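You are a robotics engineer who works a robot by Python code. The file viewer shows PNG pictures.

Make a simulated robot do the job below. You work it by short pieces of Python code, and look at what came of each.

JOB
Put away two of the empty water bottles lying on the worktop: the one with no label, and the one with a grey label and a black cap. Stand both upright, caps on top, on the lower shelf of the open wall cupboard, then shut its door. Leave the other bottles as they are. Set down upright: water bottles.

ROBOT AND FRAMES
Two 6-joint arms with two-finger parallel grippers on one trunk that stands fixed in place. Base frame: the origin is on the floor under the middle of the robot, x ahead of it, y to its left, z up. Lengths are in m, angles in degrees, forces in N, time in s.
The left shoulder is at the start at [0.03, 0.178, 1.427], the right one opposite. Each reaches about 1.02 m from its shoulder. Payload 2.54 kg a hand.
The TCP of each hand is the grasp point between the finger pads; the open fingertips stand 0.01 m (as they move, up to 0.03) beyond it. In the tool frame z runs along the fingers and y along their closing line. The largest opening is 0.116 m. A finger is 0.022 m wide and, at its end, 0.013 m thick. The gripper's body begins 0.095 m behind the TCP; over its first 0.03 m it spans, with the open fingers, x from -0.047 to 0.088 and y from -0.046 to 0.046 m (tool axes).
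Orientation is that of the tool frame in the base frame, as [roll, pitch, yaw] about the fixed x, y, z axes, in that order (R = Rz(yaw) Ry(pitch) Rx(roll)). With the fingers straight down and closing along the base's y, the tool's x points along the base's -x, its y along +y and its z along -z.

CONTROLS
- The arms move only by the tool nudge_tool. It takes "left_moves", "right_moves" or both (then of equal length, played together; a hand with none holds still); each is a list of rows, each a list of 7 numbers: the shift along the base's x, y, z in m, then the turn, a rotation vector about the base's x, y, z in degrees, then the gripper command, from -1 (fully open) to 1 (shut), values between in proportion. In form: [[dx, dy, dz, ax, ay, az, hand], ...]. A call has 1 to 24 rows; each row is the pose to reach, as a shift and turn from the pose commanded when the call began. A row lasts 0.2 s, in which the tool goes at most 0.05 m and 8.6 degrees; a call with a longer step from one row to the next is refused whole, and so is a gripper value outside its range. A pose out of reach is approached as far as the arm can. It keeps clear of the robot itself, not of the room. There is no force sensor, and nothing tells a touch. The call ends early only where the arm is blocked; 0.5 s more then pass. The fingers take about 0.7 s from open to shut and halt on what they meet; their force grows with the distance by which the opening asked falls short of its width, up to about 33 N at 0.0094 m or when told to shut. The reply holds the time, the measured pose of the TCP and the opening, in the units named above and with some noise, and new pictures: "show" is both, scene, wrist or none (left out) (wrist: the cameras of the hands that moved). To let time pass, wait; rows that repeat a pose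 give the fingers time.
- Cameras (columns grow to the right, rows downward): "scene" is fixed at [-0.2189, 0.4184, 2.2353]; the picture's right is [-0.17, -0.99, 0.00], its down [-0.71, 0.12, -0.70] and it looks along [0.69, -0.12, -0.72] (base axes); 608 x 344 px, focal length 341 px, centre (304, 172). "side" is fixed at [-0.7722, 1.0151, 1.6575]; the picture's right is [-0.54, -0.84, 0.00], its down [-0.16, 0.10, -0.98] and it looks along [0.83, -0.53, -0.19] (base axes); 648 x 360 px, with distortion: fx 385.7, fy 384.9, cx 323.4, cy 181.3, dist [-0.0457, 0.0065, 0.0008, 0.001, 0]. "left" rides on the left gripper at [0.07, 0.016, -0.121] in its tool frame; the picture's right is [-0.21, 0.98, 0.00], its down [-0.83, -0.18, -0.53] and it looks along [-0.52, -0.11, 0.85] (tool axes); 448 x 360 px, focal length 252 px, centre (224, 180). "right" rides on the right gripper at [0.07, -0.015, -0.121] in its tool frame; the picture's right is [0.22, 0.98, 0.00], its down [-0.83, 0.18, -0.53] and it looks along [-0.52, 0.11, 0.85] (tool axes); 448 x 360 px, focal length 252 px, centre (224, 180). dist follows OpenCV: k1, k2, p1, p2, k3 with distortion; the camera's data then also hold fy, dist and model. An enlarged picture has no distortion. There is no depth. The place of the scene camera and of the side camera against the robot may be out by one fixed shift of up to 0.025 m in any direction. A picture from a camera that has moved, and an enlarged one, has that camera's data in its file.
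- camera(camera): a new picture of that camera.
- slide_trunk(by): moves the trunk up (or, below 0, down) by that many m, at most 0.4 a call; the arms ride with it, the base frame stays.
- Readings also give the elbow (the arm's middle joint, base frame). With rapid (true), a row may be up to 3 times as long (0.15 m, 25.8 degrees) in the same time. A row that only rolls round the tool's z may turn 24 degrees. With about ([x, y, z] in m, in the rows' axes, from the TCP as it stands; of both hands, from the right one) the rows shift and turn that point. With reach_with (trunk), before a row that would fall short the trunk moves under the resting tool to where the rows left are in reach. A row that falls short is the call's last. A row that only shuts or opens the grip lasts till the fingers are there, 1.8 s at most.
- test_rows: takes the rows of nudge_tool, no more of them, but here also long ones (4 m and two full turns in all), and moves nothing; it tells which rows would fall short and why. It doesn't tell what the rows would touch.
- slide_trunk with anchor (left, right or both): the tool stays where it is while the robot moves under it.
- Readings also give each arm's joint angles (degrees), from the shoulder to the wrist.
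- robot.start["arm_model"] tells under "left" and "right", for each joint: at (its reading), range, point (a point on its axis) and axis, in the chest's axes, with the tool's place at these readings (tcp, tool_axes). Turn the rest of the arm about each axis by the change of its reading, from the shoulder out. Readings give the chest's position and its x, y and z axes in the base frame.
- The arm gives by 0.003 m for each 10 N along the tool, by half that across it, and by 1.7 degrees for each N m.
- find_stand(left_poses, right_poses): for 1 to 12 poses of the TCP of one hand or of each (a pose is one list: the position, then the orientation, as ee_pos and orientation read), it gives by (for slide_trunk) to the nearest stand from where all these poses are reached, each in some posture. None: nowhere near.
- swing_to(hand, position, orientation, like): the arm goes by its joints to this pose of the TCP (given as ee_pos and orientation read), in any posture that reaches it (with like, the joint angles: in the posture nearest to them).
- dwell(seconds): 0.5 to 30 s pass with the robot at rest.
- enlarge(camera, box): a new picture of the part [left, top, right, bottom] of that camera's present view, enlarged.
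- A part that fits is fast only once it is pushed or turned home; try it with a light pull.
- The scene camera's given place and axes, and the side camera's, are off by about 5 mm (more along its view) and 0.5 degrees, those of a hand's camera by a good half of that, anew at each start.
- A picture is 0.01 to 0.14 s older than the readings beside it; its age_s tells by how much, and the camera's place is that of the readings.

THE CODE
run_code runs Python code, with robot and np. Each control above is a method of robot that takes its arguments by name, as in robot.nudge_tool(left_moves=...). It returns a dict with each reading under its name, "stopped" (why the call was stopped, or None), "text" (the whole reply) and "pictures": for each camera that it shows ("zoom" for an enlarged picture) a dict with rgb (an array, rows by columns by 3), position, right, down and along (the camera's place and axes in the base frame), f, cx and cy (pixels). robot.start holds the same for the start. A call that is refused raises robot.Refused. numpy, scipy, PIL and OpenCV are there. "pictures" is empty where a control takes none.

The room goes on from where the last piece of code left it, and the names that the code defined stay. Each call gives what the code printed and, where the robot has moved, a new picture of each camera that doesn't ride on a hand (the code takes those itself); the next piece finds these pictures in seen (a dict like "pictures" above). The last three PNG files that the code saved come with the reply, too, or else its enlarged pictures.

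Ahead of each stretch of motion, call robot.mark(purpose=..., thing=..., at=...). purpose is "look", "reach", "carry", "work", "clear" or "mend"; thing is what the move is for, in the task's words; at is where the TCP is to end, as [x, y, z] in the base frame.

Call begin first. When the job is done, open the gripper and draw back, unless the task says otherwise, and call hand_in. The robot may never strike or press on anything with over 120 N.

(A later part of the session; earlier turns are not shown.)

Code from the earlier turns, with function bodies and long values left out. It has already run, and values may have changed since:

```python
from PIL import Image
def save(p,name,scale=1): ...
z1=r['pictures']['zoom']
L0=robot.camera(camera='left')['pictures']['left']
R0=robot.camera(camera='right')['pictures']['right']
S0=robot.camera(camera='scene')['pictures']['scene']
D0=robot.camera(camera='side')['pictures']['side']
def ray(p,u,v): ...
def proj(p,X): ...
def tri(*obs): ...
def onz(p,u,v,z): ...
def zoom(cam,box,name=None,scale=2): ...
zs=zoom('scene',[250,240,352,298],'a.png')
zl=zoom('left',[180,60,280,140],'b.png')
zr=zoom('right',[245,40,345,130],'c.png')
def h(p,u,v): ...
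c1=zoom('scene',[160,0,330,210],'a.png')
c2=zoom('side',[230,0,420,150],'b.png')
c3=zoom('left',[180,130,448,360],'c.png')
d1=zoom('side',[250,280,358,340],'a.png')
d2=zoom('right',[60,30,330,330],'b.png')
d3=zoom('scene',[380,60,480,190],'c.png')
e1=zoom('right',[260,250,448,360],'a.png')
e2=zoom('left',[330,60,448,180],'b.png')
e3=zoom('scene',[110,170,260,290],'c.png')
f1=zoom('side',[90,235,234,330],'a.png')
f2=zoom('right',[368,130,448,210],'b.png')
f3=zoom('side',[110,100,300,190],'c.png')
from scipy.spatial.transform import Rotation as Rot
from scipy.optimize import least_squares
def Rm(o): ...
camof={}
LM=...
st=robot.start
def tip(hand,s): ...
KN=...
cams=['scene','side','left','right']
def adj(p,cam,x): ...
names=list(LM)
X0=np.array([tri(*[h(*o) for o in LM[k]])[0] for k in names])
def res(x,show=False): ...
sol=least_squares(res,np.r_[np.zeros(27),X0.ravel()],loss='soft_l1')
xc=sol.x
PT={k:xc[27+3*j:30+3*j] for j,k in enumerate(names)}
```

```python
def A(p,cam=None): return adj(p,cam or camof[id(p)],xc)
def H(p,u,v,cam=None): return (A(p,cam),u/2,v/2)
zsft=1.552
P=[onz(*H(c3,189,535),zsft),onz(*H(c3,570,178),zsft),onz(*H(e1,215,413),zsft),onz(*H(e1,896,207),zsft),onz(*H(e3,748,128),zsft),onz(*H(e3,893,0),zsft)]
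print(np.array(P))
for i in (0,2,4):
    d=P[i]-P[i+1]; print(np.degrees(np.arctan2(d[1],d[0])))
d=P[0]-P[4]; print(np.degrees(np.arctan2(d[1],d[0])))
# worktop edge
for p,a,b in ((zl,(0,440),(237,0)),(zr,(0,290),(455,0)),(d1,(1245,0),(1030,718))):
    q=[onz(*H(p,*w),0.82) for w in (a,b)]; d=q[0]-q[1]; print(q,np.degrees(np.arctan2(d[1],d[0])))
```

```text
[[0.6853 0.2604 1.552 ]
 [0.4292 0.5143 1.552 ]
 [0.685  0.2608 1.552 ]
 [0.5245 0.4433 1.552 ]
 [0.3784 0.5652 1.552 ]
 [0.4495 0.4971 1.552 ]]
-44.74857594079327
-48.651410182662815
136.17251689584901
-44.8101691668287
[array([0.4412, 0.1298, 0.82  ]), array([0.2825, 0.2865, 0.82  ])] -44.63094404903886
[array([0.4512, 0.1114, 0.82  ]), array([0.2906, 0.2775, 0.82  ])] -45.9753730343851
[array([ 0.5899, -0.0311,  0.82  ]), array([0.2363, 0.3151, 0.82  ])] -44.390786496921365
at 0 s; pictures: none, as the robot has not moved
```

```python
from PIL import ImageDraw
WA=np.radians(-44.8)
av=np.array([np.cos(WA),np.sin(WA),0]); nv=np.array([-np.sin(WA),np.cos(WA),0]); zv=np.array([0,0,1.])
RM=np.c_[av,nv,zv]
def B(s,d,z): return RM@np.array([s,d,z])
def Q(X): return RM.T@np.array(X)
def onp(p,u,v,axis,val):
    o,d=ray(p,u,v); return Q(o+d*(val-o@axis)/(d@axis))
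for k in PT: print(k,Q(PT[k]))
print('upper shelf',onp(*H(c2,451,246),av,0.3024),onp(*H(c2,451,264),av,0.3024))
print('back corner',onp(*H(c1,574,270),zv,1.552),onp(*H(c3,510,652),zv,1.552))
for w in((380,262),(386,284),(656,110),(656,131)): print('ush scene',onp(*H(c1,*w),nv,0.70))
print('left inner', onp(*H(e3,748,128),zv,1.552))
# bottle ends, sides
zb=0.852
for nm,p,ws in (('cap top g',zl,[(528,594)]),('cap top g',zr,[(427,640)]),('cap top g',zs,[(440,197)]),('cap top g',d1,[(415,218)]),
  ('cap top n',zl,[(609,476)]),('cap top n',zr,[(548,569)]),('cap top n',zs,[(336,327)]),('cap top n',d1,[(356,310)]),
  ('base g',zl,[(104,336)]),('base g',zr,[(222,212)]),('base g',d1,[(1052,282)]),('base n',zl,[(175,198)]),('base n',zr,[(353,125)])):
    for w in ws: print(nm,onp(*H(p,*w),zv,zb))
```

```text
g [0.1421 0.6282 0.8513]
n [0.0768 0.627  0.852 ]
y [0.0114 0.6243 0.8519]
p [-0.0541  0.623   0.8533]
bar [0.1362 0.5527 0.8792]
s1 [-0.2411  0.9958  0.9705]
s2 [-0.341   0.9954  1.0003]
led [-0.1047  0.9529  1.1285]
usb [-0.2955  0.9504  1.1174]
shelfRF [0.3024 0.6679 1.5519]
doorFB [0.2984 0.1827 1.5372]
doorFS [0.2986 0.1832 1.575 ]
doorHB [0.2981 0.6473 1.534 ]
ldoor [-0.1497  0.6446  1.5747]
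upper shelf [0.3024 0.6872 1.8673] [0.3024 0.6875 1.8523]
back corner [0.3027 0.9812 1.552 ] [0.3011 0.9784 1.552 ]
ush scene [-0.1075  0.7     1.8636]
ush scene [-0.1081  0.7     1.8481]
ush scene [0.1583 0.7    1.8618]
ush scene [0.156  0.7    1.8462]
left inner [-0.1298  0.6677  1.552 ]
cap top g [0.1421 0.6482 0.852 ]
cap top g [0.1436 0.6486 0.852 ]
cap top g [0.1403 0.6491 0.852 ]
cap top g [0.1391 0.6493 0.852 ]
cap top n [0.0751 0.6479 0.852 ]
cap top n [0.0784 0.6476 0.852 ]
cap top n [0.0746 0.6483 0.852 ]
cap top n [0.0744 0.6491 0.852 ]
base g [0.144  0.4205 0.852 ]
base g [0.1392 0.4168 0.852 ]
base g [0.1453 0.4201 0.852 ]
base n [0.076  0.4185 0.852 ]
base n [0.0742 0.4164 0.852 ]
at 0 s; pictures: none, as the robot has not moved
```

```python
def circle(c,ax,r,n=48):
    ax=np.array(ax,float); ax/=np.linalg.norm(ax); u=np.cross(ax,[0.3,0.2,0.9]); u/=np.linalg.norm(u); w=np.cross(ax,u)
    return [c+r*(np.cos(t)*u+np.sin(t)*w) for t in np.linspace(0,2*np.pi,n)]
def overlay(p,cam,lines,name,scale=2,gain=1.4):
    im=Image.fromarray(np.clip(p['rgb']*gain,0,255).astype(np.uint8)); im=im.resize((im.width*scale,im.height*scale),Image.LANCZOS); dr=ImageDraw.Draw(im); q=A(p,cam)
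    for ln in lines:
        dr.line([tuple(proj(q,X)*scale) for X in ln],fill=(255,0,0),width=1)
    im.save(name)
def bottle(top,ax,L=0.23,R=0.0315,rc=0.0152):
    ax=np.array(ax)/np.linalg.norm(ax)
    return [circle(top-ax*t,ax,r) for t,r in ((0,rc),(0.016,rc),(0.0205,0.0165),(0.062,R),(0.13,R),(L-0.01,R),(L,R-0.008))]
ln=bottle(B(0.1421,0.6487,0.852),nv)+bottle(B(0.0766,0.648,0.852),nv)
overlay(zs,'scene',ln,'a.png');overlay(d1,'side',ln,'b.png');overlay(zl,'left',ln,'c.png')
```

```text
at 0 s; pictures: a.png, b.png, c.png
```

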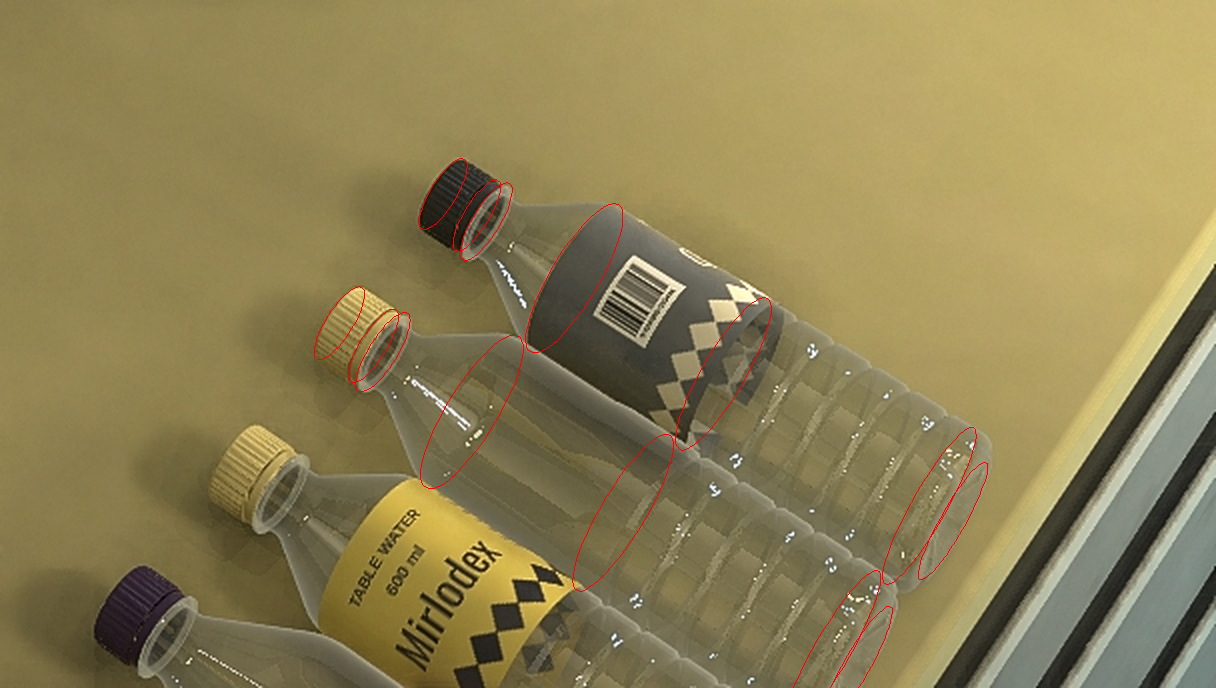

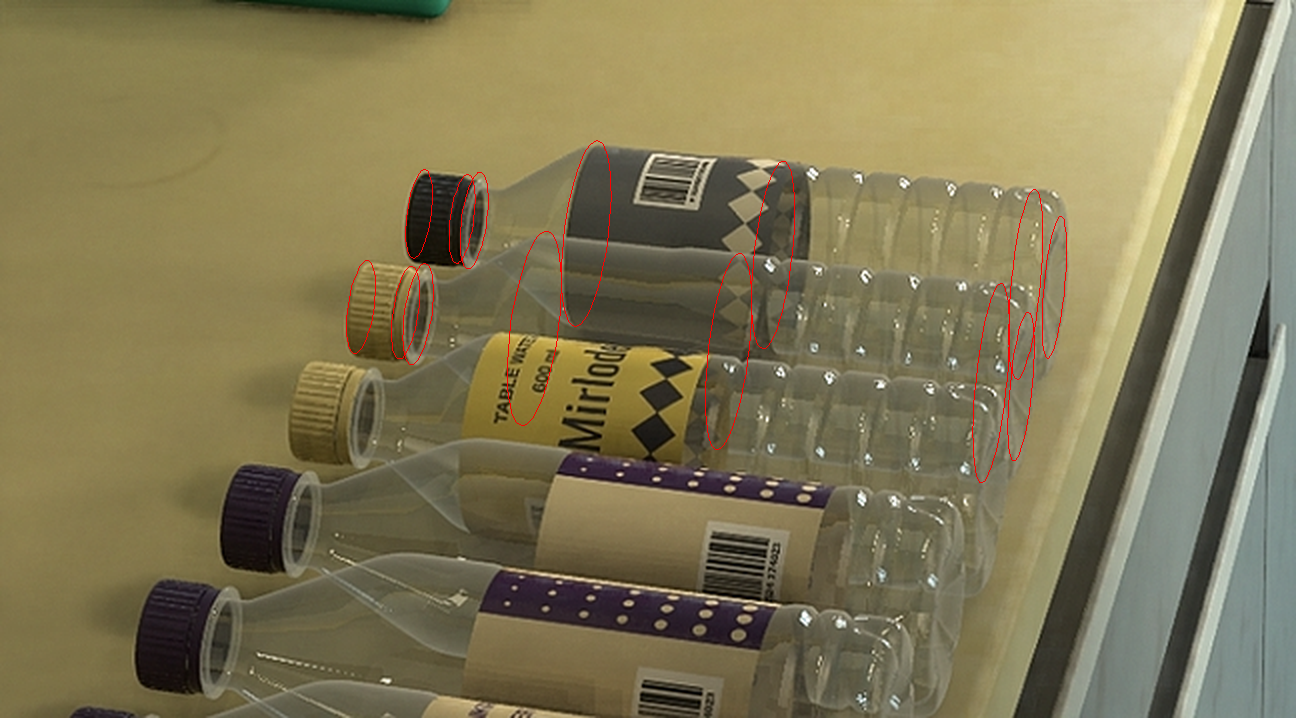

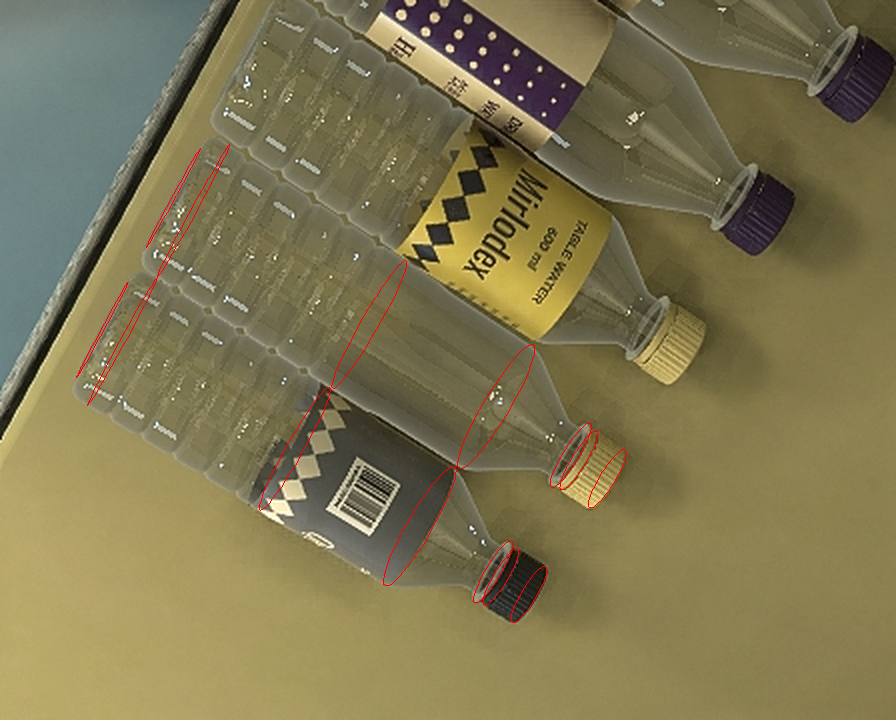

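```python
from scipy.interpolate import PchipInterpolator
def Rz(a): return Rot.from_euler('z',a,degrees=True).as_matrix()
def Ry(a): return Rot.from_euler('y',a,degrees=True).as_matrix()
def Rx(a): return Rot.from_euler('x',a,degrees=True).as_matrix()
R_DOWN=np.diag([-1.,1,-1])
def ORI(yaw,pitch,roll=0): # heading yaw; pitch 0 = fingers down, 90 = fingers level along the heading, camera underneath
    return Rz(yaw)@Ry(-pitch)@R_DOWN@Rz(roll)
def eul(R): return Rot.from_matrix(R).as_euler('xyz',degrees=True).tolist()
def ik(hand,p,R,zs_):
    sg=1 if hand=='left' else -1
    S=np.array([0.03,sg*0.178,zs_]); W=np.array(p)-0.245*R[:,2]; v=W-S
    th=np.degrees(np.arctan2(v[1],v[0])); r=np.hypot(v[0],v[1])-0.1; D=np.hypot(r,v[2]); l1,l2=0.354,0.326
    if D>l1+l2: return None
    la=np.degrees(np.arctan2(r,v[2])); j2=la-np.degrees(np.arccos((l1*l1+D*D-l2*l2)/(2*l1*D))); j4=la+np.degrees(np.arccos((l2*l2+D*D-l1*l1)/(2*l2*D)))
    M=Rz(-th)@R; t=M[:,2]; j6=np.degrees(np.arccos(t[0])); a5=np.degrees(np.arctan2(t[1],-t[2]))
    N=(Rx(a5)@Ry(j6-90)@R_DOWN).T@M; a7=np.degrees(np.arctan2(N[1,0],N[0,0]))
    er=np.array([np.cos(np.radians(th)),np.sin(np.radians(th)),0])
    E=S+l1*(np.sin(np.radians(j2))*er+np.cos(np.radians(j2))*zv)
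    return dict(j=np.array([sg*th,j2,j4,-sg*a5,j6,-sg*a7]),E=E,W5=W-0.1*er,W=W,S=S)
for hd in('left','right'): print(ik(hd,st[hd+'_ee_pos'],Rm(st[hd+'_orientation']),1.427)['j'],st[hd+'_joint angles'])
YW=45.2
def pose(s,d,z,yaw=YW,pitch=0): return list(B(s,d,z))+eul(ORI(yaw,pitch))
ps=[pose(0.142,0.64,0.865),pose(0.077,0.64,0.865),pose(0.14,0.745,1.775,pitch=90),pose(0.03,0.745,1.775,pitch=90),pose(0.14,0.58,1.79,pitch=90),pose(0.03,0.58,1.79,pitch=90)]
print(robot.find_stand(left_poses=ps)['text'])
for zs_ in (1.427,1.33,1.28,1.23):
    print(zs_)
    for p in ps+[pose(0.14,0.58,1.2,pitch=45),pose(0.14,0.58,1.45,pitch=65),pose(0.05,0.58,1.45,pitch=65)]: print('  ',ik('left',p[:3],Rm(p[3:]),zs_)['j'].round(0))
```

```text
[ 40.9161  -8.8135  45.2576  -0.0558  90.2165 -41.016 ] [41.2, -9.1, 0.0, 44.7, 0.0, 90.0, -41.2]
[-32.078    3.4078  56.6486  -0.      90.      32.078 ] [-32.2, 3.3, 0.0, 56.1, 0.0, 90.0, 32.2]
code12:24: UserWarning: Gimbal lock detected. Setting third angle to zero since it is not possible to uniquely determine all angles.
  ps=[pose(0.142,0.64,0.865),pose(0.077,0.64,0.865),pose(0.14,0.745,1.775,pitch=90),pose(0.03,0.745,1.775,pitch=90),pose(0.14,0.58,1.79,pitch=90),pose(0.03,0.58,1.79,pitch=90)]
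by: -0.1
1.427
   [ 19.  91. 163.   0.  90.  27.]
   [ 25.  90. 167.   0.  90.  20.]
   [ 10.   0.  91. -90.  35.  90.]
   [ 24.  -8.  90. -90.  21.  90.]
   [ -7. -19.  85. -90.  52.  90.]
   [ 10. -32.  79. -90.  36.  90.]
   [  2.  40. 175. -34.  59.  53.]
   [ -4.  -2. 134. -58.  54.  70.]
   [  9. -13. 132. -52.  43.  60.]
1.33
   [ 19.  76. 161.   0.  90.  27.]
   [ 25.  74. 165.   0.  90.  20.]
   [ 10.   3.  74. -90.  35.  90.]
   [ 24.  -6.  73. -90.  21.  90.]
   [ -7. -16.  69. -90.  52.  90.]
   [ 10. -27.  64. -90.  36.  90.]
   [  2.  18. 154. -34.  59.  53.]
   [ -4. -13. 112. -58.  54.  70.]
   [  9. -25. 107. -52.  43.  60.]
1.28
   [ 19.  68. 158.   0.  90.  27.]
   [ 25.  67. 162.   0.  90.  20.]
   [ 10.   6.  64. -90.  35.  90.]
   [ 24.  -3.  64. -90.  21.  90.]
   [ -7. -12.  60. -90.  52.  90.]
   [ 10. -23.  56. -90.  36.  90.]
   [  2.   9. 142. -34.  59.  53.]
   [ -4. -16. 102. -58.  54.  70.]
   [  9. -27.  97. -52.  43.  60.]
1.23
   [ 19.  61. 154.   0.  90.  27.]
   [ 25.  59. 158.   0.  90.  20.]
   [ 10.  11.  53. -90.  35.  90.]
   [ 24.   2.  54. -90.  21.  90.]
   [ -7.  -7.  50. -90.  52.  90.]
   [ 10. -18.  47. -90.  36.  90.]
   [  2.   1. 130. -34.  59.  53.]
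   [ -4. -17.  93. -58.  54.  70.]
   [  9. -28.  88. -52.  43.  60.]
at 0 s; pictures: scene, side
```

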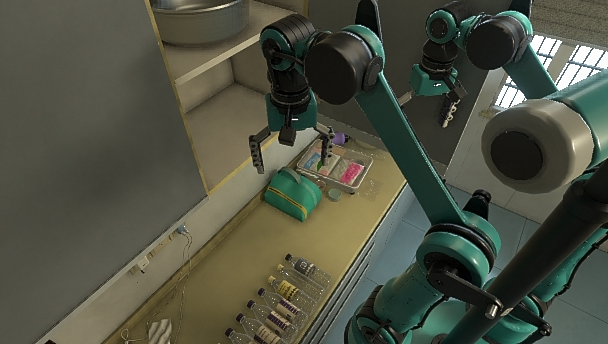

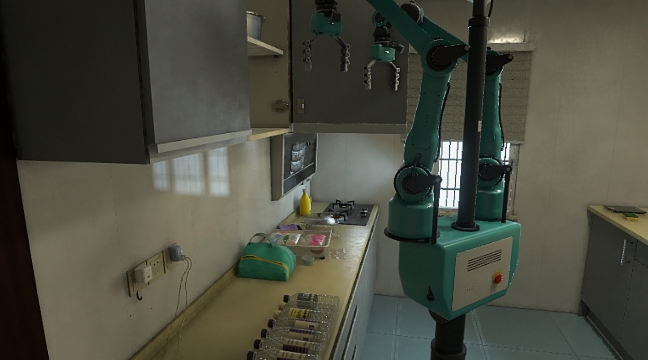

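```python
import warnings; warnings.filterwarnings('ignore')
from scipy.interpolate import CubicSpline
from scipy.spatial.transform import RotationSpline
def dense(fn,n=400): 
    return [fn(t) for t in np.linspace(0,1,n)]
def through(wps):
    # wps: list of (pos, yaw, pitch, grip[, roll]); monotone smooth curve in room coordinates
    W=np.array([list(Q(w[0]))+[w[1],w[2],w[3],w[4] if len(w)>4 else 0] for w in wps],float)
    c=np.r_[0,np.cumsum([np.hypot(np.linalg.norm(W[i+1,:3]-W[i,:3]),0.004*np.linalg.norm(W[i+1,[3,4,6]]-W[i,[3,4,6]])) for i in range(len(W)-1)])]
    f=PchipInterpolator(c/c[-1],W)
    return dense(lambda t:(lambda w:(B(*w[:3]),ORI(w[3],w[4],w[6]),float(np.clip(w[5],-1,1))))(f(t)))
def cost(path,dp=0.047,da=8.0):
    return np.r_[0,np.cumsum([max(np.linalg.norm(b[0]-a[0])/dp,np.degrees(Rot.from_matrix(b[1]@a[1].T).magnitude())/da,1e-9) for a,b in zip(path,path[1:])])]
def sample(path,n=None,ein=(0.45,0.8),eout=(0.8,0.45),speed=1.0):
    c=cost(path)
    if n is None: n=max(len(ein)+len(eout),int(np.ceil(c[-1]/speed-sum(ein)-sum(eout)))+len(ein)+len(eout))
    w=np.array(list(ein)+[1]*(n-len(ein)-len(eout))+list(eout),float); u=np.cumsum(w)/w.sum()*c[-1]
    out=[]
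    for x in u:
        t=np.interp(x,c,np.arange(len(c))); i=min(int(t),len(c)-2); f=t-i; a,b=path[i],path[i+1]
        out.append((a[0]+f*(b[0]-a[0]),Rot.from_rotvec(f*Rot.from_matrix(b[1]@a[1].T).as_rotvec()).as_matrix()@a[1],a[2]+f*(b[2]-a[2])))
    return out
CMD={hd:(np.array(st[hd+'_ee_pos']),Rm(st[hd+'_orientation'])) for hd in('left','right')}
def rows(hand,poses,base=None):
    p0,R0_=base or CMD[hand]
    return [[float(x) for x in list(p-p0)+list(np.degrees(Rot.from_matrix(R@R0_.T).as_rotvec()))+[g]] for p,R,g in poses]
BOX={'door':([0.298,0.183,1.534],[0.320,0.647,2.3]),'ldoor':([-0.62,0.644,1.534],[-0.148,1.0,2.3]),'lside':([-0.148,0.668,1.534],[-0.13,1,2.3]),'rside':([0.302,0.668,1.534],[0.33,1,2.3]),
'bottom':([-0.15,0.668,1.534],[0.32,1,1.552]),'ushelf':([-0.15,0.687,1.85],[0.32,1,1.868]),'counter':([-1,0.385,0],[1.5,1,0.82]),'bottles':([-0.36,0.41,0.82],[0.045,0.65,0.886])}
def bdist(q,b): 
    e=np.maximum(np.maximum(np.array(b[0])-q,q-np.array(b[1])),0); return np.linalg.norm(e,axis=-1)
def spheres(hand,p,R,g,zs_,held=False):
    k=ik(hand,p,R,zs_); out=[]
    for t in np.linspace(0,1,8): out+= [('upper',k['S']+t*(k['E']-k['S']),0.055),('fore',k['E']+t*(k['W5']-k['E']),0.05)]
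    out+=[('elbow',k['E'],0.075),('w5',k['W5'],0.08),('w5top',k['W5']+0.08*zv,0.04),('w6',k['W'],0.068),('neck',p-0.18*R[:,2],0.05)]
    w=0.116*(1-g)/2; tz=0.01+0.02*min(1,(0.116-w)/0.07)
    for x in(-0.047,0.047):
        for y in(-0.046,0.046):
            for z in(-0.095,-0.15): out.append(('body',p+R@[x,y,z],0))
    out.append(('cam',p+R@[0.07,0.016 if hand=='left' else -0.015,-0.128],0.028))
    for sy in(-1,1):
        for z in(tz-0.03,tz-0.056,tz-0.082): out.append(('knuckle',p+R@[0,sy*(w/2+0.009),z],0.014))
        out.append(('tip',p+R@[0,sy*(w/2+0.006),tz-0.008],0.009))
    if held:
        for x in np.linspace(0.06,0.19,6): out.append(('bottle',p+R@[x,0,0.015],0.033))
    return out,k
def check(hand,poses,zs_,held=False,boxes=None):
    best={}; J=[]
    for i,(p,R,g) in enumerate(poses):
        sp,k=spheres(hand,p,R,g,zs_,held); J.append(k['j']); C=np.array([Q(s[1]) for s in sp]); r=np.array([s[2] for s in sp])
        for nm,b in (boxes or BOX).items():
            d=bdist(C,b)-r; j=d.argmin()
            if nm not in best or d[j]<best[nm][0]: best[nm]=(round(float(d[j]),3),sp[j][0],i)
    J=np.array(J); print(hand,len(poses),'rows',{k:v for k,v in best.items() if v[0]<0.1}); print(' jmin',J.min(0).round(0),'jmax',J.max(0).round(0),'max step',np.abs(np.diff(J,axis=0)).max(0).round(0),'j4-j2',(J[:,2]-J[:,1]).min().round(),(J[:,2]-J[:,1]).max().round())
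    return J
def G(w): return 1-2*w/0.116
DZ=-0.18; ZS=1.427+DZ
carry=lambda s0,s1:through([(B(s0,0.641,0.866),YW,0,1),(B(s0,0.641,0.93),YW,0,1),(B(s0,0.625,1.15),YW,18,1),(B((s0+s1)/2,0.585,1.45),YW,52,1),(B(s1,0.575,1.72),YW,84,1),(B(s1,0.60,1.80),YW,90,1),(B(s1,0.735,1.795),YW,90,1)])
for s0,s1 in((0.142,0.15),(0.077,0.04)):
    P_=sample(carry(s0,s1)); check('left',P_,ZS,True)
    T=[(p-DZ*zv,R,g) for p,R,g in [carry(s0,s1)[0]]+P_[1::2]]
    print(robot.test_rows(left_moves=rows('left',T))['text'])
```

```text
left 25 rows {'door': (0.08, 'w6', 22), 'bottom': (0.02, 'bottle', 24), 'ushelf': (0.038, 'knuckle', 22), 'counter': (0.019, 'bottle', 0), 'bottles': (0.064, 'bottle', 0)}
 jmin [ -9. -15.  52. -90.  37.  27.] jmax [ 19.  60. 154.  -0.  90.  90.] max step [5. 8. 6. 7. 5. 5.] j4-j2 41.0 110.0
every row is in reach
left 25 rows {'bottom': (0.02, 'bottle', 24), 'ushelf': (0.038, 'knuckle', 22), 'counter': (0.019, 'bottle', 0), 'bottles': (-0.001, 'bottle', 0)}
 jmin [  7. -26.  50. -90.  23.  20.] jmax [ 25.  58. 158.  -0.  90.  90.] max step [5. 8. 7. 8. 5. 6.] j4-j2 52.0 116.0
every row is in reach
at 0 s; pictures: scene, side
```

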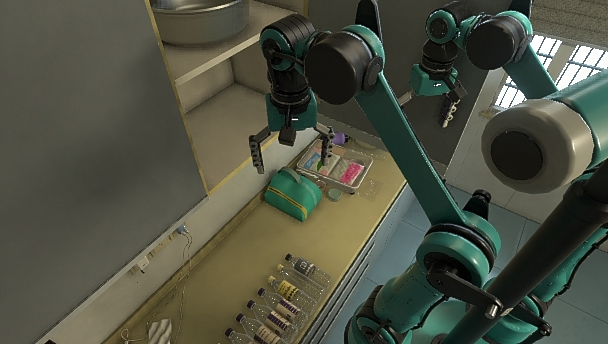

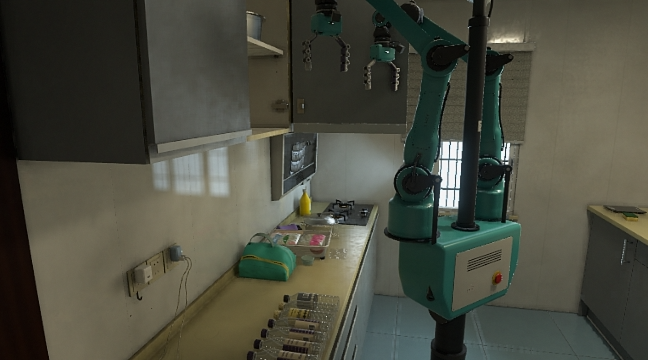

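```python
pl=CMD['left'][0]; pr=CMD['right'][0]
GO=G(0.050)
Lp=through([(pl,0,0,-1),(B(0.0,0.465,1.50),16,0,-0.6),(B(0.09,0.55,1.27),35,0,-0.1),(B(0.142,0.641,1.135),YW,0,GO)])
Rp=through([(pr,0,0,-1),(np.array([0.30,0.005,1.72]),0,0,-0.4),(np.array([0.235,-0.075,1.735]),15,0,0.6),(np.array([0.265,-0.22,1.75]),55,0,1)])
Ls=sample(Lp); n=len(Ls); Rs=sample(Rp,n=n-3); Rs+= [Rs[-1]]*3
check('left',Ls,1.427); check('right',Rs,1.427); check('right',Rs[3:],1.427)
def armgap(Ls,Rs,zs_,held=False):
    m=(9,)
    for i,(a,b) in enumerate(zip(Ls,Rs)):
        sa,_=spheres('left',*a,zs_,held); sb,_=spheres('right',*b,zs_)
        for x in sa:
            for y in sb:
                d=np.linalg.norm(x[1]-y[1])-x[2]-y[2]
                if d<m[0]: m=(round(d,3),x[0],y[0],i)
    return m
print(armgap(Ls,Rs,1.427))
print(robot.test_rows(left_moves=rows('left',Ls),right_moves=rows('right',Rs))['text'])
for p,R,g in Rs: print(Q(p),round(g,2))
```

```text
left 17 rows {'bottom': (0.046, 'w6', 13)}
 jmin [ 19. -18.  49.  -0.  90. -39.] jmax [ 40.  50. 147.  -0.  90.  27.] max step [2. 8. 8. 0. 0. 5.] j4-j2 61.0 119.0
right 17 rows {'door': (0.002, 'w6', 0)}
 jmin [-34. -21.  44.   0.  90. -65.] jmax [10.  1. 57.  0. 90. 34.] max step [ 6.  5.  2.  0.  0. 12.] j4-j2 55.0 67.0
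right 14 rows {'door': (0.019, 'w6', 0)}
 jmin [-32. -21.  44.   0.  90. -65.] jmax [ 10. -12.  53.   0.  90.  30.] max step [ 6.  4.  2.  0.  0. 12.] j4-j2 61.0 67.0
(np.float64(0.161), 'w5', 'w6', 1)
right hand would fall short: row 5, 6, 7, 8, 9, 10, 11, 12, 13, 14, 15, 16, 17 (row 5: the arm would meet the robot's body; short by 0.028 m and 4.0 degrees; another posture of the arm reaches the last pose; with reach_with the robot looks for a place from which the rows are in reach)
[0.2283 0.265  1.7155] -0.88
[0.2158 0.2414 1.7174] -0.65
[0.2094 0.2091 1.7207] -0.34
[0.2109 0.1759 1.725 ] -0.0
[0.2141 0.1435 1.7299] 0.33
[0.2184 0.1175 1.7341] 0.57
[0.2257 0.0968 1.7376] 0.69
[0.2381 0.0789 1.7406] 0.79
[0.2543 0.0636 1.7432] 0.86
[0.273  0.0512 1.7454] 0.92
[0.2935 0.0416 1.7472] 0.96
[0.3151 0.0349 1.7487] 0.99
[0.3329 0.0317 1.7496] 1.0
[0.3431 0.0306 1.75  ] 1.0
[0.3431 0.0306 1.75  ] 1.0
[0.3431 0.0306 1.75  ] 1.0
[0.3431 0.0306 1.75  ] 1.0
at 0 s; pictures: scene, side
```

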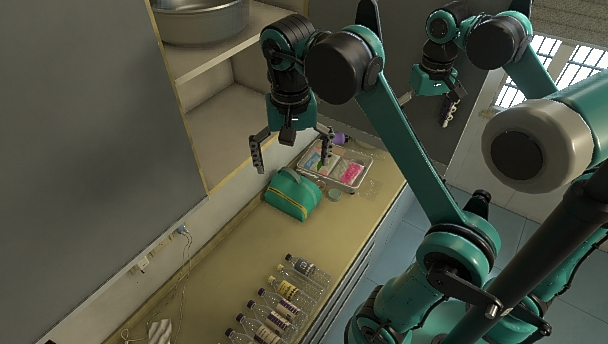

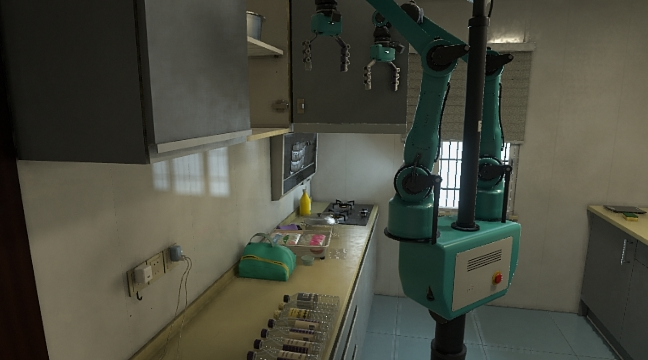

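```python
for v in (455,250,50):
    print(ray(*H(D0,{455:930,250:948,50:958}[v],v)))
o,d=ray(*H(D0,930,455)); 
for t in(1.1,1.2,1.25,1.3,1.35): X=o+t*d; print(X,proj(A(S0),X)*2,proj(A(S0),X+[0,0,0.55])*2)
for zt in(1.70,1.62,1.55,1.48):
  for rr in (0.0,0.02):
    Rp=through([(pr,0,0,-1),(np.array([0.30,0.005,(1.715+zt)/2+0.02]),0,0,-0.4),(np.array([0.235+rr,-0.075,zt]),15,0,0.6),(np.array([0.28+rr,-0.22,zt]),55,0,1)])
    Rs=sample(Rp,n=14); print(zt,rr); check('right',Rs[3:],1.427)
    print(robot.test_rows(right_moves=rows('right',Rs))['text'])
```

```text
(array([-0.7808,  1.0142,  1.655 ]), array([ 0.5691, -0.7673, -0.2956]))
(array([-0.7808,  1.0142,  1.655 ]), array([ 0.5931, -0.8036, -0.0502]))
(array([-0.7808,  1.0142,  1.655 ]), array([ 0.5878, -0.7893,  0.1774]))
[-0.1548  0.1702  1.3298] [821.0575 839.157 ] [1067.5432  658.7945]
[-0.0979  0.0935  1.3003] [858.3893 771.9347] [1099.588   556.8661]
[-0.0694  0.0551  1.2855] [874.7633 742.4505] [1111.8885  517.7404]
[-0.041   0.0167  1.2707] [889.8497 715.285 ] [1122.4211  484.2382]
[-0.0125 -0.0216  1.2559] [903.7945 690.1749] [1131.5413  455.2284]
1.7 0.0
right 11 rows {'door': (0.019, 'w6', 0)}
 jmin [-32. -26.  52.   0.  90. -65.] jmax [ 10. -12.  56.   0.  90.  30.] max step [ 6.  5.  1.  0.  0. 12.] j4-j2 66.0 78.0
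right hand would fall short: row 5, 6, 7, 8, 9, 10, 11, 12, 13, 14 (row 5: the arm would meet the robot's body; short by 0.01 m and 1.0 degrees; another posture of the arm reaches the last pose; with reach_with the robot looks for a place from which the rows are in reach)
1.7 0.02
right 11 rows {'door': (0.014, 'w6', 1)}
 jmin [-32. -22.  54.   0.  90. -64.] jmax [  9. -12.  57.   0.  90.  29.] max step [ 6.  5.  1.  0.  0. 11.] j4-j2 66.0 77.0
every row is in reach
1.62 0.0
right 11 rows {'door': (0.02, 'w6', 0)}
 jmin [-33. -32.  64.   0.  90. -65.] jmax [ 10. -16.  69.   0.  90.  31.] max step [ 7.  5.  2.  0.  0. 13.] j4-j2 80.0 97.0
every row is in reach
1.62 0.02
right 11 rows {'door': (0.014, 'w6', 1)}
 jmin [-32. -29.  64.   0.  90. -64.] jmax [  9. -16.  70.   0.  90.  30.] max step [ 6.  5.  3.  0.  0. 12.] j4-j2 80.0 96.0
every row is in reach
1.55 0.0
right 11 rows {'door': (0.02, 'w6', 1)}
 jmin [-33. -36.  71.   0.  90. -65.] jmax [ 10. -17.  80.   0.  90.  32.] max step [ 7.  5.  4.  0.  0. 14.] j4-j2 87.0 111.0
every row is in reach
1.55 0.02
right 11 rows {'door': (0.014, 'w6', 2)}
 jmin [-33. -32.  71.   0.  90. -64.] jmax [  9. -16.  82.   0.  90.  32.] max step [ 6.  5.  4.  0.  0. 13.] j4-j2 87.0 110.0
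every row is in reach
1.48 0.0
right 11 rows {'door': (0.02, 'w6', 1)}
 jmin [-34. -37.  76.   0.  90. -65.] jmax [ 10. -16.  92.   0.  90.  33.] max step [ 8.  5.  5.  0.  0. 15.] j4-j2 92.0 124.0
every row is in reach
1.48 0.02
right 11 rows {'door': (0.014, 'w6', 2)}
 jmin [-34. -33.  76.   0.  90. -64.] jmax [  9. -16.  94.   0.  90.  34.] max step [ 7.  4.  5.  0.  0. 14.] j4-j2 92.0 123.0
every row is in reach
at 0 s; pictures: scene, side
```

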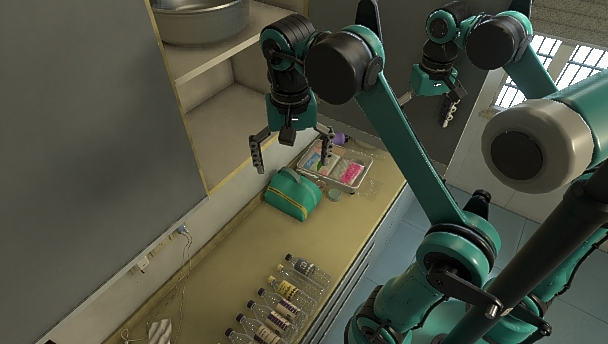

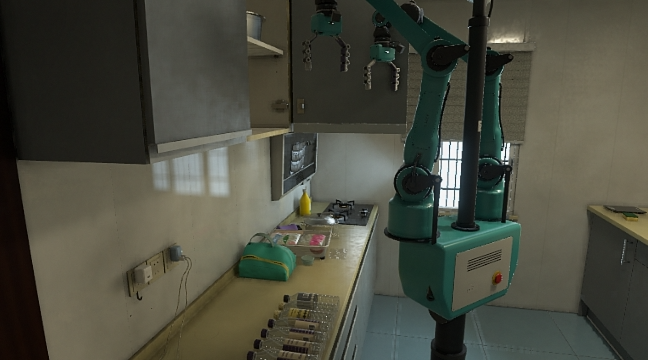

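```python
Lp=through([(pl,0,0,-1),(B(0.0,0.46,1.50),16,0,-0.6),(B(0.09,0.54,1.27),35,0,-0.1),(B(0.142,0.641,1.135),YW,0,GO)])
Rp=through([(pr,0,0,-1),(np.array([0.298,0.010,1.685]),0,0,-0.4),(np.array([0.235,-0.075,1.63]),15,0,0.6),(np.array([0.29,-0.22,1.65]),55,0,1)])
Ls=sample(Lp); n=len(Ls); Rs=sample(Rp,n=n)
check('left',Ls,1.427); check('right',Rs[3:],1.427); print(armgap(Ls,Rs,1.427))
t=robot.test_rows(left_moves=rows('left',Ls),right_moves=rows('right',Rs))['text']; print(t)
def report(r):
    print('stopped',r['stopped'],'clock',r['clock'],'chest',r['chest position'])
    for hd in('left','right'):
        p=np.array(r[hd+'_ee_pos']); R=Rm(r[hd+'_orientation'])
        print(hd,'room',Q(p),'err',(Q(p)-Q(CMD[hd][0])).round(4),np.degrees(RM.T@Rot.from_matrix(R@CMD[hd][1].T).as_rotvec()).round(1),'w',r[hd+'_grip_width'],r[hd+'_joint angles'])
def go(left=None,right=None,**kw):
    a={}
    if left: a['left_moves']=rows('left',left)
    if right: a['right_moves']=rows('right',right)
    r=robot.nudge_tool(**a,**kw)
    if left: CMD['left']=left[-1][:2]
    if right: CMD['right']=right[-1][:2]
    report(r)
    if r['stopped']: print(r['text'])
    return r
if t.startswith('every row'):
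    robot.mark(purpose='reach',thing='water bottle with a grey label and a black cap',at=[float(x) for x in B(0.142,0.641,0.866)])
    r=go(Ls,Rs)
    print(r['text'])
    if not r['stopped'] and np.linalg.norm(np.array(r['left_ee_pos'])-CMD['left'][0])<0.01 and np.linalg.norm(np.array(r['right_ee_pos'])-CMD['right'][0])<0.01:
        r=robot.slide_trunk(by=DZ)
        for hd in CMD: CMD[hd]=(CMD[hd][0]+DZ*zv,CMD[hd][1])
        report(r)
    L1=robot.camera(camera='left')['pictures']['left']; save(L1,'a.png',2)
```

```text
left 17 rows {'bottom': (0.052, 'w6', 13)}
 jmin [ 18. -19.  49.  -0.  90. -39.] jmax [ 40.  50. 147.  -0.  90.  27.] max step [3. 8. 9. 0. 0. 5.] j4-j2 61.0 121.0
right 14 rows {'door': (0.024, 'w6', 1)}
 jmin [-35. -31.  63.   0.  90. -64.] jmax [  9. -12.  66.   0.  90.  34.] max step [ 5.  5.  1.  0.  0. 10.] j4-j2 75.0 94.0
(np.float64(0.15), 'w5', 'w6', 2)
every row is in reach
stopped None clock 4.8 chest [0.0032, 0.0002, 1.4244]
left room [0.1403 0.6406 1.1384] err [-0.0017 -0.0004  0.0034] [ 0.3  0.  -0. ] w 0.0497 [18.8, 49.1, 0.0, 146.7, -0.1, 89.8, 26.4]
right room [0.3604 0.0466 1.6537] err [-0.0004 -0.0016  0.0037] [-0.2 -0.1  0. ] w 0.0002 [9.5, -22.3, 0.0, 63.5, -0.1, 89.8, -64.5]
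clock: 4.8
left_ee_pos: [0.551, 0.3557, 1.1384]
left_orientation: [180.0, 0.3, -134.8]
left_grip_width: 0.0497
left_joint angles: [18.8, 49.1, 0.0, 146.7, -0.1, 89.8, 26.4]
left_elbow: [0.2849, 0.2638, 1.6584]
right_ee_pos: [0.2886, -0.2209, 1.6537]
right_orientation: [-179.9, -0.2, -125.0]
right_grip_width: 0.0002
right_joint angles: [9.5, -22.3, 0.0, 63.5, -0.1, 89.8, -64.5]
right_elbow: [-0.0989, -0.1549, 1.7545]
left joints allow a turn about the tool's z of: [190.0, -140.0]
right joints allow a turn about the tool's z of: [230.0, -100.0]
trunk travel left (down, up): [-0.475, 0.065]
chest position: [0.0032, 0.0002, 1.4244]
chest axes: [[1.0, 0.0, -0.002], [0.0, 1.0, -0.0005], [0.002, 0.0005, 1.0]]
stopped None clock 7.6 chest [0.0021, 0.0004, 1.2462]
left room [0.1401 0.6399 0.9592] err [-0.0019 -0.0011  0.0042] [ 0.2  0.  -0. ] w 0.0497 [18.8, 49.1, 0.0, 146.6, -0.1, 89.8, 26.4]
right room [0.3602 0.0471 1.4731] err [-0.0006 -0.0011  0.0031] [-0.2 -0.1  0. ] w 0.0002 [9.4, -22.2, 0.0, 63.6, -0.1, 89.8, -64.4]
at 8 s; pictures: scene, side, a.png
```

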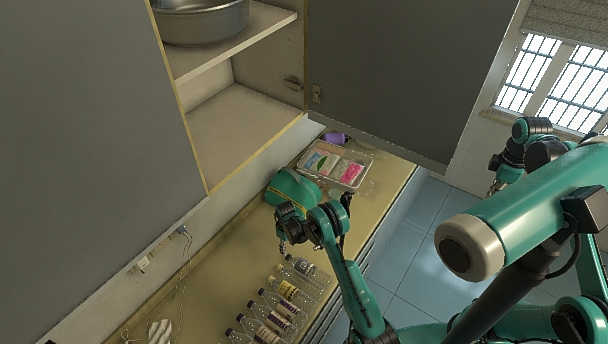

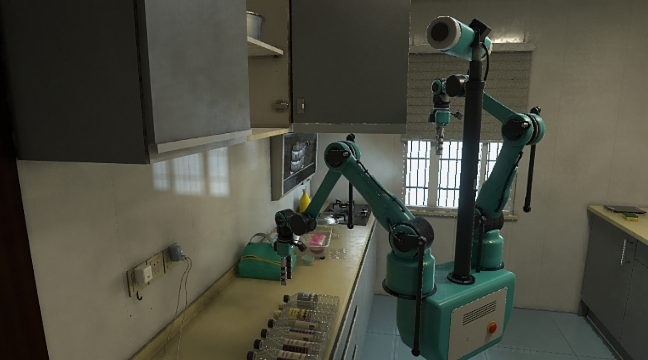

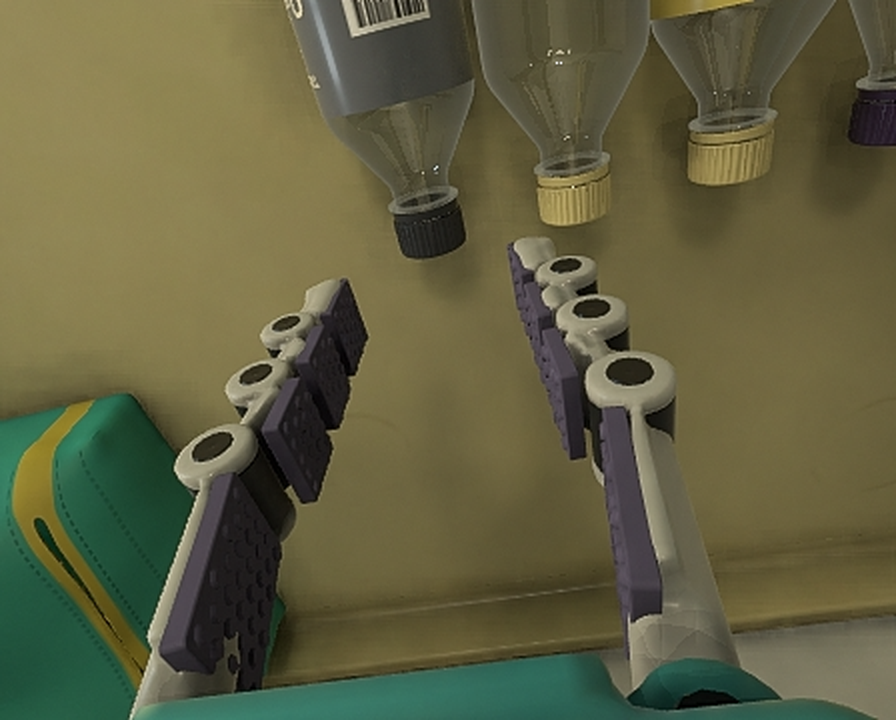

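```python
def meas(hand):
    ps=[];Rs_=[]
    for i in range(4):
        r=robot.camera(camera=hand)
        if hand+'_ee_pos' not in r: return None
        ps.append(r[hand+'_ee_pos']); Rs_.append(Rm(r[hand+'_orientation']))
    return np.mean(ps,0),Rot.from_matrix(Rs_).mean().as_matrix()
print(meas('left'))
pL=np.array(r['left_ee_pos']); RL=Rm(r['left_orientation'])
def AH(p,hand,R):
    i=cams.index(hand); R0_=Rm(st[hand+'_orientation']); T=R@R0_.T; q=dict(p)
    q['position']=np.array(p['position'])+T@xc[6*i:6*i+3]; Rr=Rot.from_rotvec(T@xc[6*i+3:6*i+6]).as_matrix()
    for k in('right','down','along'): q[k]=Rr@np.array(p[k])
    return q
def ov(q,lines,name,scale=2,gain=1.3):
    im=Image.fromarray(np.clip(q['rgb']*gain,0,255).astype(np.uint8)); im=im.resize((im.width*scale,im.height*scale),Image.LANCZOS); dr=ImageDraw.Draw(im)
    for ln in lines: dr.line([tuple(proj(q,X)*scale) for X in ln],fill=(255,0,0),width=1)
    im.save(name)
def pads(p,R,w,tz):
    return [[p+R@[x,sy*w/2,z] for x,z in((-0.011,tz),(0.011,tz),(0.011,tz-0.024),(-0.011,tz-0.024),(-0.011,tz))] for sy in(-1,1)]
g1=zoom('left',[135,50,335,210]); g2=zoom('side',[245,245,335,320]); g3=zoom('scene',[250,215,340,290])
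ln=bottle(B(0.1421,0.6487,0.852),nv)+bottle(B(0.0766,0.648,0.852),nv)+pads(pL,RL,0.0497,0.029)
ov(AH(g1,'left',RL),ln,'a.png'); ov(A(g2,'side'),ln,'b.png'); ov(A(g3,'scene'),ln,'c.png')
```

```text
None
at 8 s; pictures: a.png, b.png, c.png
```

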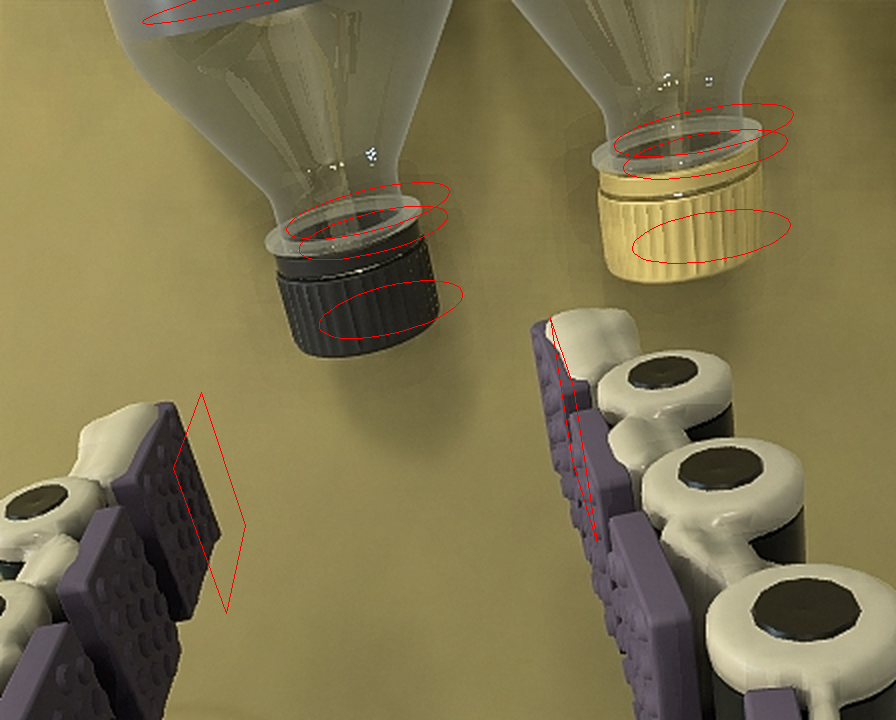

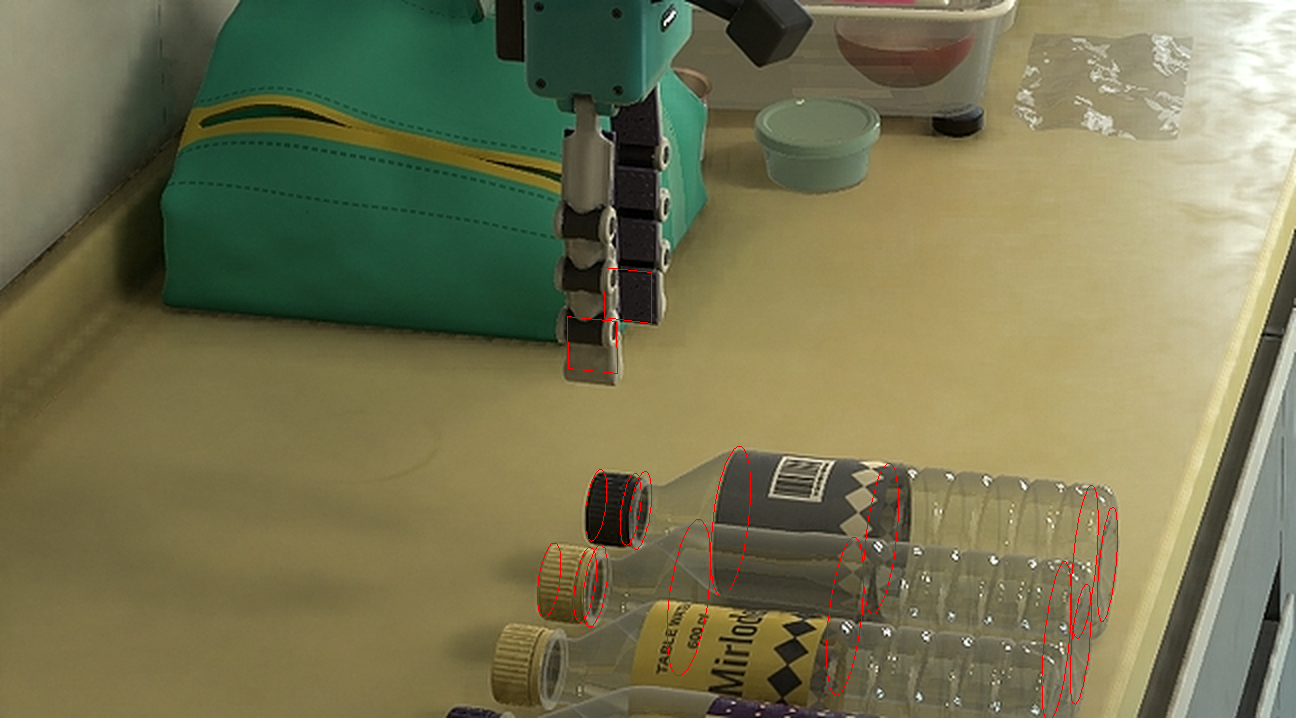

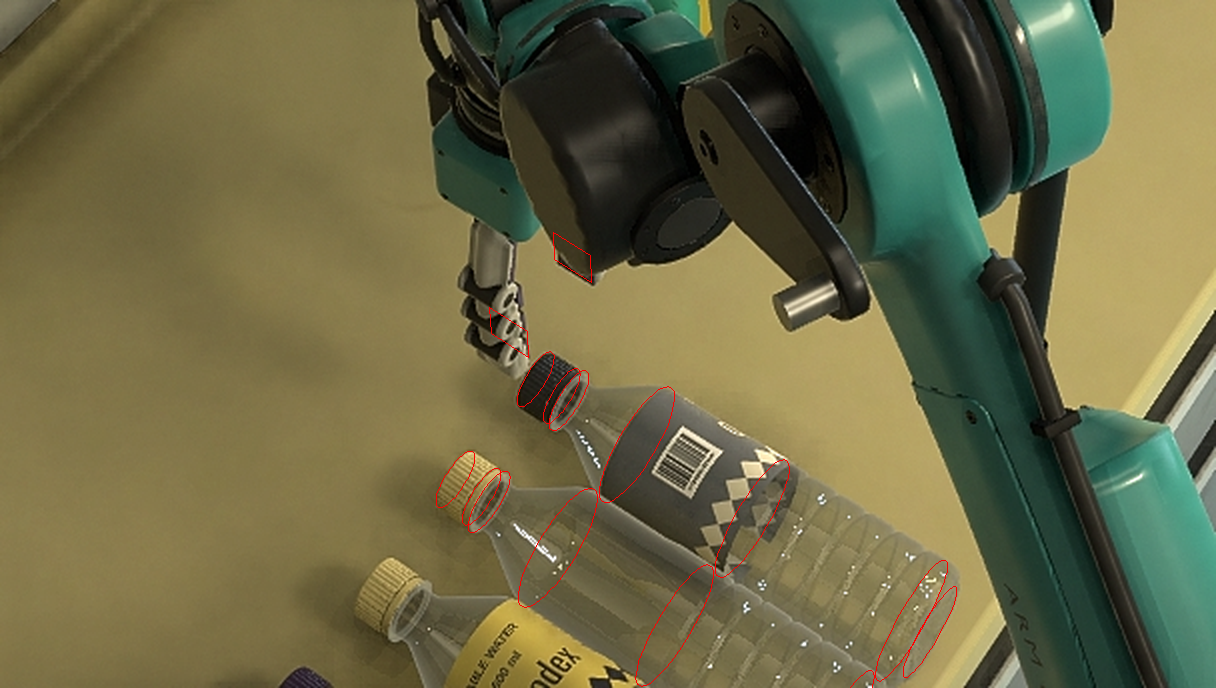

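```python
camof[id(g1)]='left'; camof[id(L1)]='left'; camof[id(g2)]='side'; camof[id(g3)]='scene'
Rof={id(g1):RL,id(L1):RL}
def adj2(p,x,cam=None,R=None):
    cam=cam or camof[id(p)]; R=Rof.get(id(p)) if R is None else R
    if R is None: return adj(p,cam,x)
    i=cams.index(cam); T=R@Rm(st[cam+'_orientation']).T; q=dict(p)
    q['position']=np.array(p['position'])+T@x[6*i:6*i+3]; Rr=Rot.from_rotvec(T@x[6*i+3:6*i+6]).as_matrix()
    for k in('right','down','along'): q[k]=Rr@np.array(p[k])
    return q
LM['g'].append((g1,344,226)); LM['n'].append((g1,677,145))
p0L=np.array(st['left_ee_pos']); R0L=Rm(st['left_orientation'])
# knuckle discs: (pic,pose,w,tipz idx,knuckle no,side,u,v)
KK=[(L1,pL,RL,0.0497,0,0,-1,286,323),(L1,pL,RL,0.0497,0,1,-1,256,374),(L1,pL,RL,0.0497,0,2,-1,211,446),(L1,pL,RL,0.0497,0,0,1,566,265),(L1,pL,RL,0.0497,0,1,1,591,308),(L1,pL,RL,0.0497,0,2,1,630,371),
(L0,p0L,R0L,0.116,1,0,-1,138,387),(L0,p0L,R0L,0.116,1,1,-1,73,455),(L0,p0L,R0L,0.116,1,0,1,741,267),(L0,p0L,R0L,0.116,1,1,1,813,320)]
NX=27+3*len(names)
def res2(x,show=False):
    r=[]
    for i in range(4):
        r+=list(x[6*i:6*i+3]/(0.005 if i<2 else 0.003)); r+=list(x[6*i+3:6*i+6]/np.radians(0.5 if i<2 else 0.3))
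    r+=list(x[24:27]/0.015)
    dl=x[NX+6:NX+12]; r+=list(dl[:3]/0.001)+list(dl[3:]/np.radians(0.15))
    for j,k in enumerate(names):
        X=x[27+3*j:30+3*j]; es=[]
        for p,u,v in LM[k]:
            q=adj2(p,x); Y=X
            if p is g1: Y=pL+dl[:3]+Rot.from_rotvec(dl[3:]).apply(X-pL)
            e=proj(q,Y)-np.array([u,v])/2; r+=list(e/1.0); es.append(e.round(1).tolist())
        if show: print(k,Q(X),es)
    for X,p,u,v in KN:
        e=proj(adj2(p,x),X)-np.array([u,v])/2; r+=list(e/2.5)
    kx,kc,z0,z1_,dz1,dz2=x[NX:NX+6]
    r+=[(kx-0.0135)/0.002,(kc-0.012)/0.004,(z0-0.003)/0.004,(z1_+0.015)/0.004,(dz1-0.024)/0.003,(dz2-0.049)/0.005]
    for p,pp,RR,w,ti,kn,sy,u,v in KK:
        X=pp+RR@[kx,sy*(w/2+kc),(z0,z1_)[ti]-(0,dz1,dz2)[kn]]
        e=proj(adj2(p,x),X)-np.array([u,v])/2; r+=list(e/0.7)
        if show: print('kn',e.round(1),end=' ')
    return np.array(r)
sol=least_squares(res2,np.r_[xc,0.0135,0.012,0.003,-0.015,0.024,0.049,np.zeros(6)],loss='soft_l1',x_scale=0.002); x2=sol.x
res2(x2,True); print(); print(x2[NX:])
for i,c in enumerate(cams): print(c,x2[6*i:6*i+3],np.degrees(x2[6*i+3:6*i+6]))
print(x2[24:27])
q=adj2(g1,x2)
for w in((344,226),(677,145)): print(onp(q,w[0]/2,w[1]/2,zv,x2[29]))
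print(Q(pL))
```

```text
g [0.1455 0.6303 0.8507] [[-0.2, -0.3], [0.5, -0.5], [-0.4, 0.6], [0.8, 0.1], [0.1, -0.0]]
n [0.08   0.6292 0.8515] [[0.1, -0.2], [-0.0, -0.5], [-0.1, -0.1], [-0.7, -0.2], [-0.1, -0.2]]
y [0.0146 0.6266 0.8512] [[0.2, -0.0], [0.1, 0.4], [0.2, -0.4], [-0.1, 0.1]]
p [-0.0509  0.6253  0.8524] [[-0.3, -0.1], [-0.2, 0.2], [-0.2, -0.8], [-0.2, -0.1]]
bar [0.1392 0.5546 0.8787] [[-0.1, 0.4], [-0.2, 0.2], [-0.0, 0.2], [-0.0, -0.1]]
s1 [-0.2373  0.9987  0.9694] [[0.2, 0.3], [-0.1, -0.1], [-0.0, 0.0], [0.1, 0.3]]
s2 [-0.3373  0.9985  0.9989] [[0.1, 0.0], [0.4, 0.2], [0.2, 0.2]]
led [-0.1015  0.9552  1.128 ] [[0.1, -0.0], [0.1, 0.2], [0.1, 0.1]]
usb [-0.2923  0.953   1.1165] [[0.2, 0.0], [0.3, 0.1], [0.2, 0.1]]
shelfRF [0.3038 0.6688 1.552 ] [[0.2, 0.0], [-0.1, -0.1], [0.0, -0.3]]
doorFB [0.2987 0.1832 1.5369] [[-0.2, 0.2], [-0.0, -0.4], [-0.1, 0.5]]
doorFS [0.2988 0.1838 1.5747] [[0.4, -0.1], [-0.4, 0.4], [0.8, -0.4]]
doorHB [0.2995 0.6482 1.5341] [[0.2, 0.9], [0.5, 0.6], [0.1, -0.1]]
ldoor [-0.1494  0.6452  1.5747] [[-0.3, 0.0], [-0.4, 0.3], [-0.3, -0.5]]
kn [0.  0.2] kn [ 0.8 -0. ] kn [2.9 0.1] kn [ 2.5 -0.4] kn [ 2.  -0.2] kn [0.2 0.2] kn [-3.9 -0.2] kn [-2.3  0.1] kn [-1.4 -0.1] kn [-3.4  0.2] 
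[ 0.0142  0.0122 -0.0022 -0.0185  0.0236  0.0471  0.0004  0.0002  0.0002
  0.0002 -0.0002 -0.0002]
scene [-0.0065  0.0012  0.002 ] [ 0.0788  0.2754 -0.2413]
side [ 0.0037 -0.0012 -0.0024] [0.0897 0.26   0.0609]
left [ 0.0037  0.0034 -0.003 ] [ 0.1006 -0.378  -0.2312]
right [ 0.0002  0.0006 -0.0009] [-0.0214 -0.0324  0.0099]
[-0.011   0.0006 -0.0029]
[0.1457 0.6308 0.8507]
[0.0798 0.63   0.8507]
[0.1401 0.6399 0.9592]
at 8 s; pictures: none, as the robot has not moved
```

```python
xc=x2
CMD['left']=(CMD['left'][0]+B(-0.0018,-0.0008,0.004),CMD['left'][1]); CMD['right']=(CMD['right'][0]+B(-0.0005,-0.0013,0.0034),CMD['right'][1])
G1=B(0.145,0.643,0.867)
Ls=sample(through([(CMD['left'][0],YW,0,GO),(G1+0.035*zv,YW,0,GO),(G1,YW,0,GO)]),n=4,ein=(0.7,),eout=(0.7,0.35))
robot.mark(purpose='reach',thing='water bottle with a grey label and a black cap',at=[float(x) for x in G1])
r=go(Ls)
g1b=zoom('left',[125,60,325,220],'a.png'); g2b=zoom('side',[260,270,350,320],'b.png')
```

```text
stopped None clock 8.9 chest [0.0024, 0.0005, 1.2461]
left room [0.1433 0.6428 0.8673] err [-0.0017 -0.0002  0.0003] [ 0.2  0.  -0. ] w 0.0497 [18.5, 62.4, 0.0, 155.1, -0.1, 89.8, 26.7]
right room [0.3602 0.0468 1.4729] err [-0.0001 -0.0001 -0.0005] [-0.1 -0.  -0.1] w 0.0002 [9.5, -22.3, 0.0, 63.6, 0.0, 89.8, -64.5]
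at 9 s; pictures: scene, side, a.png, b.png
```

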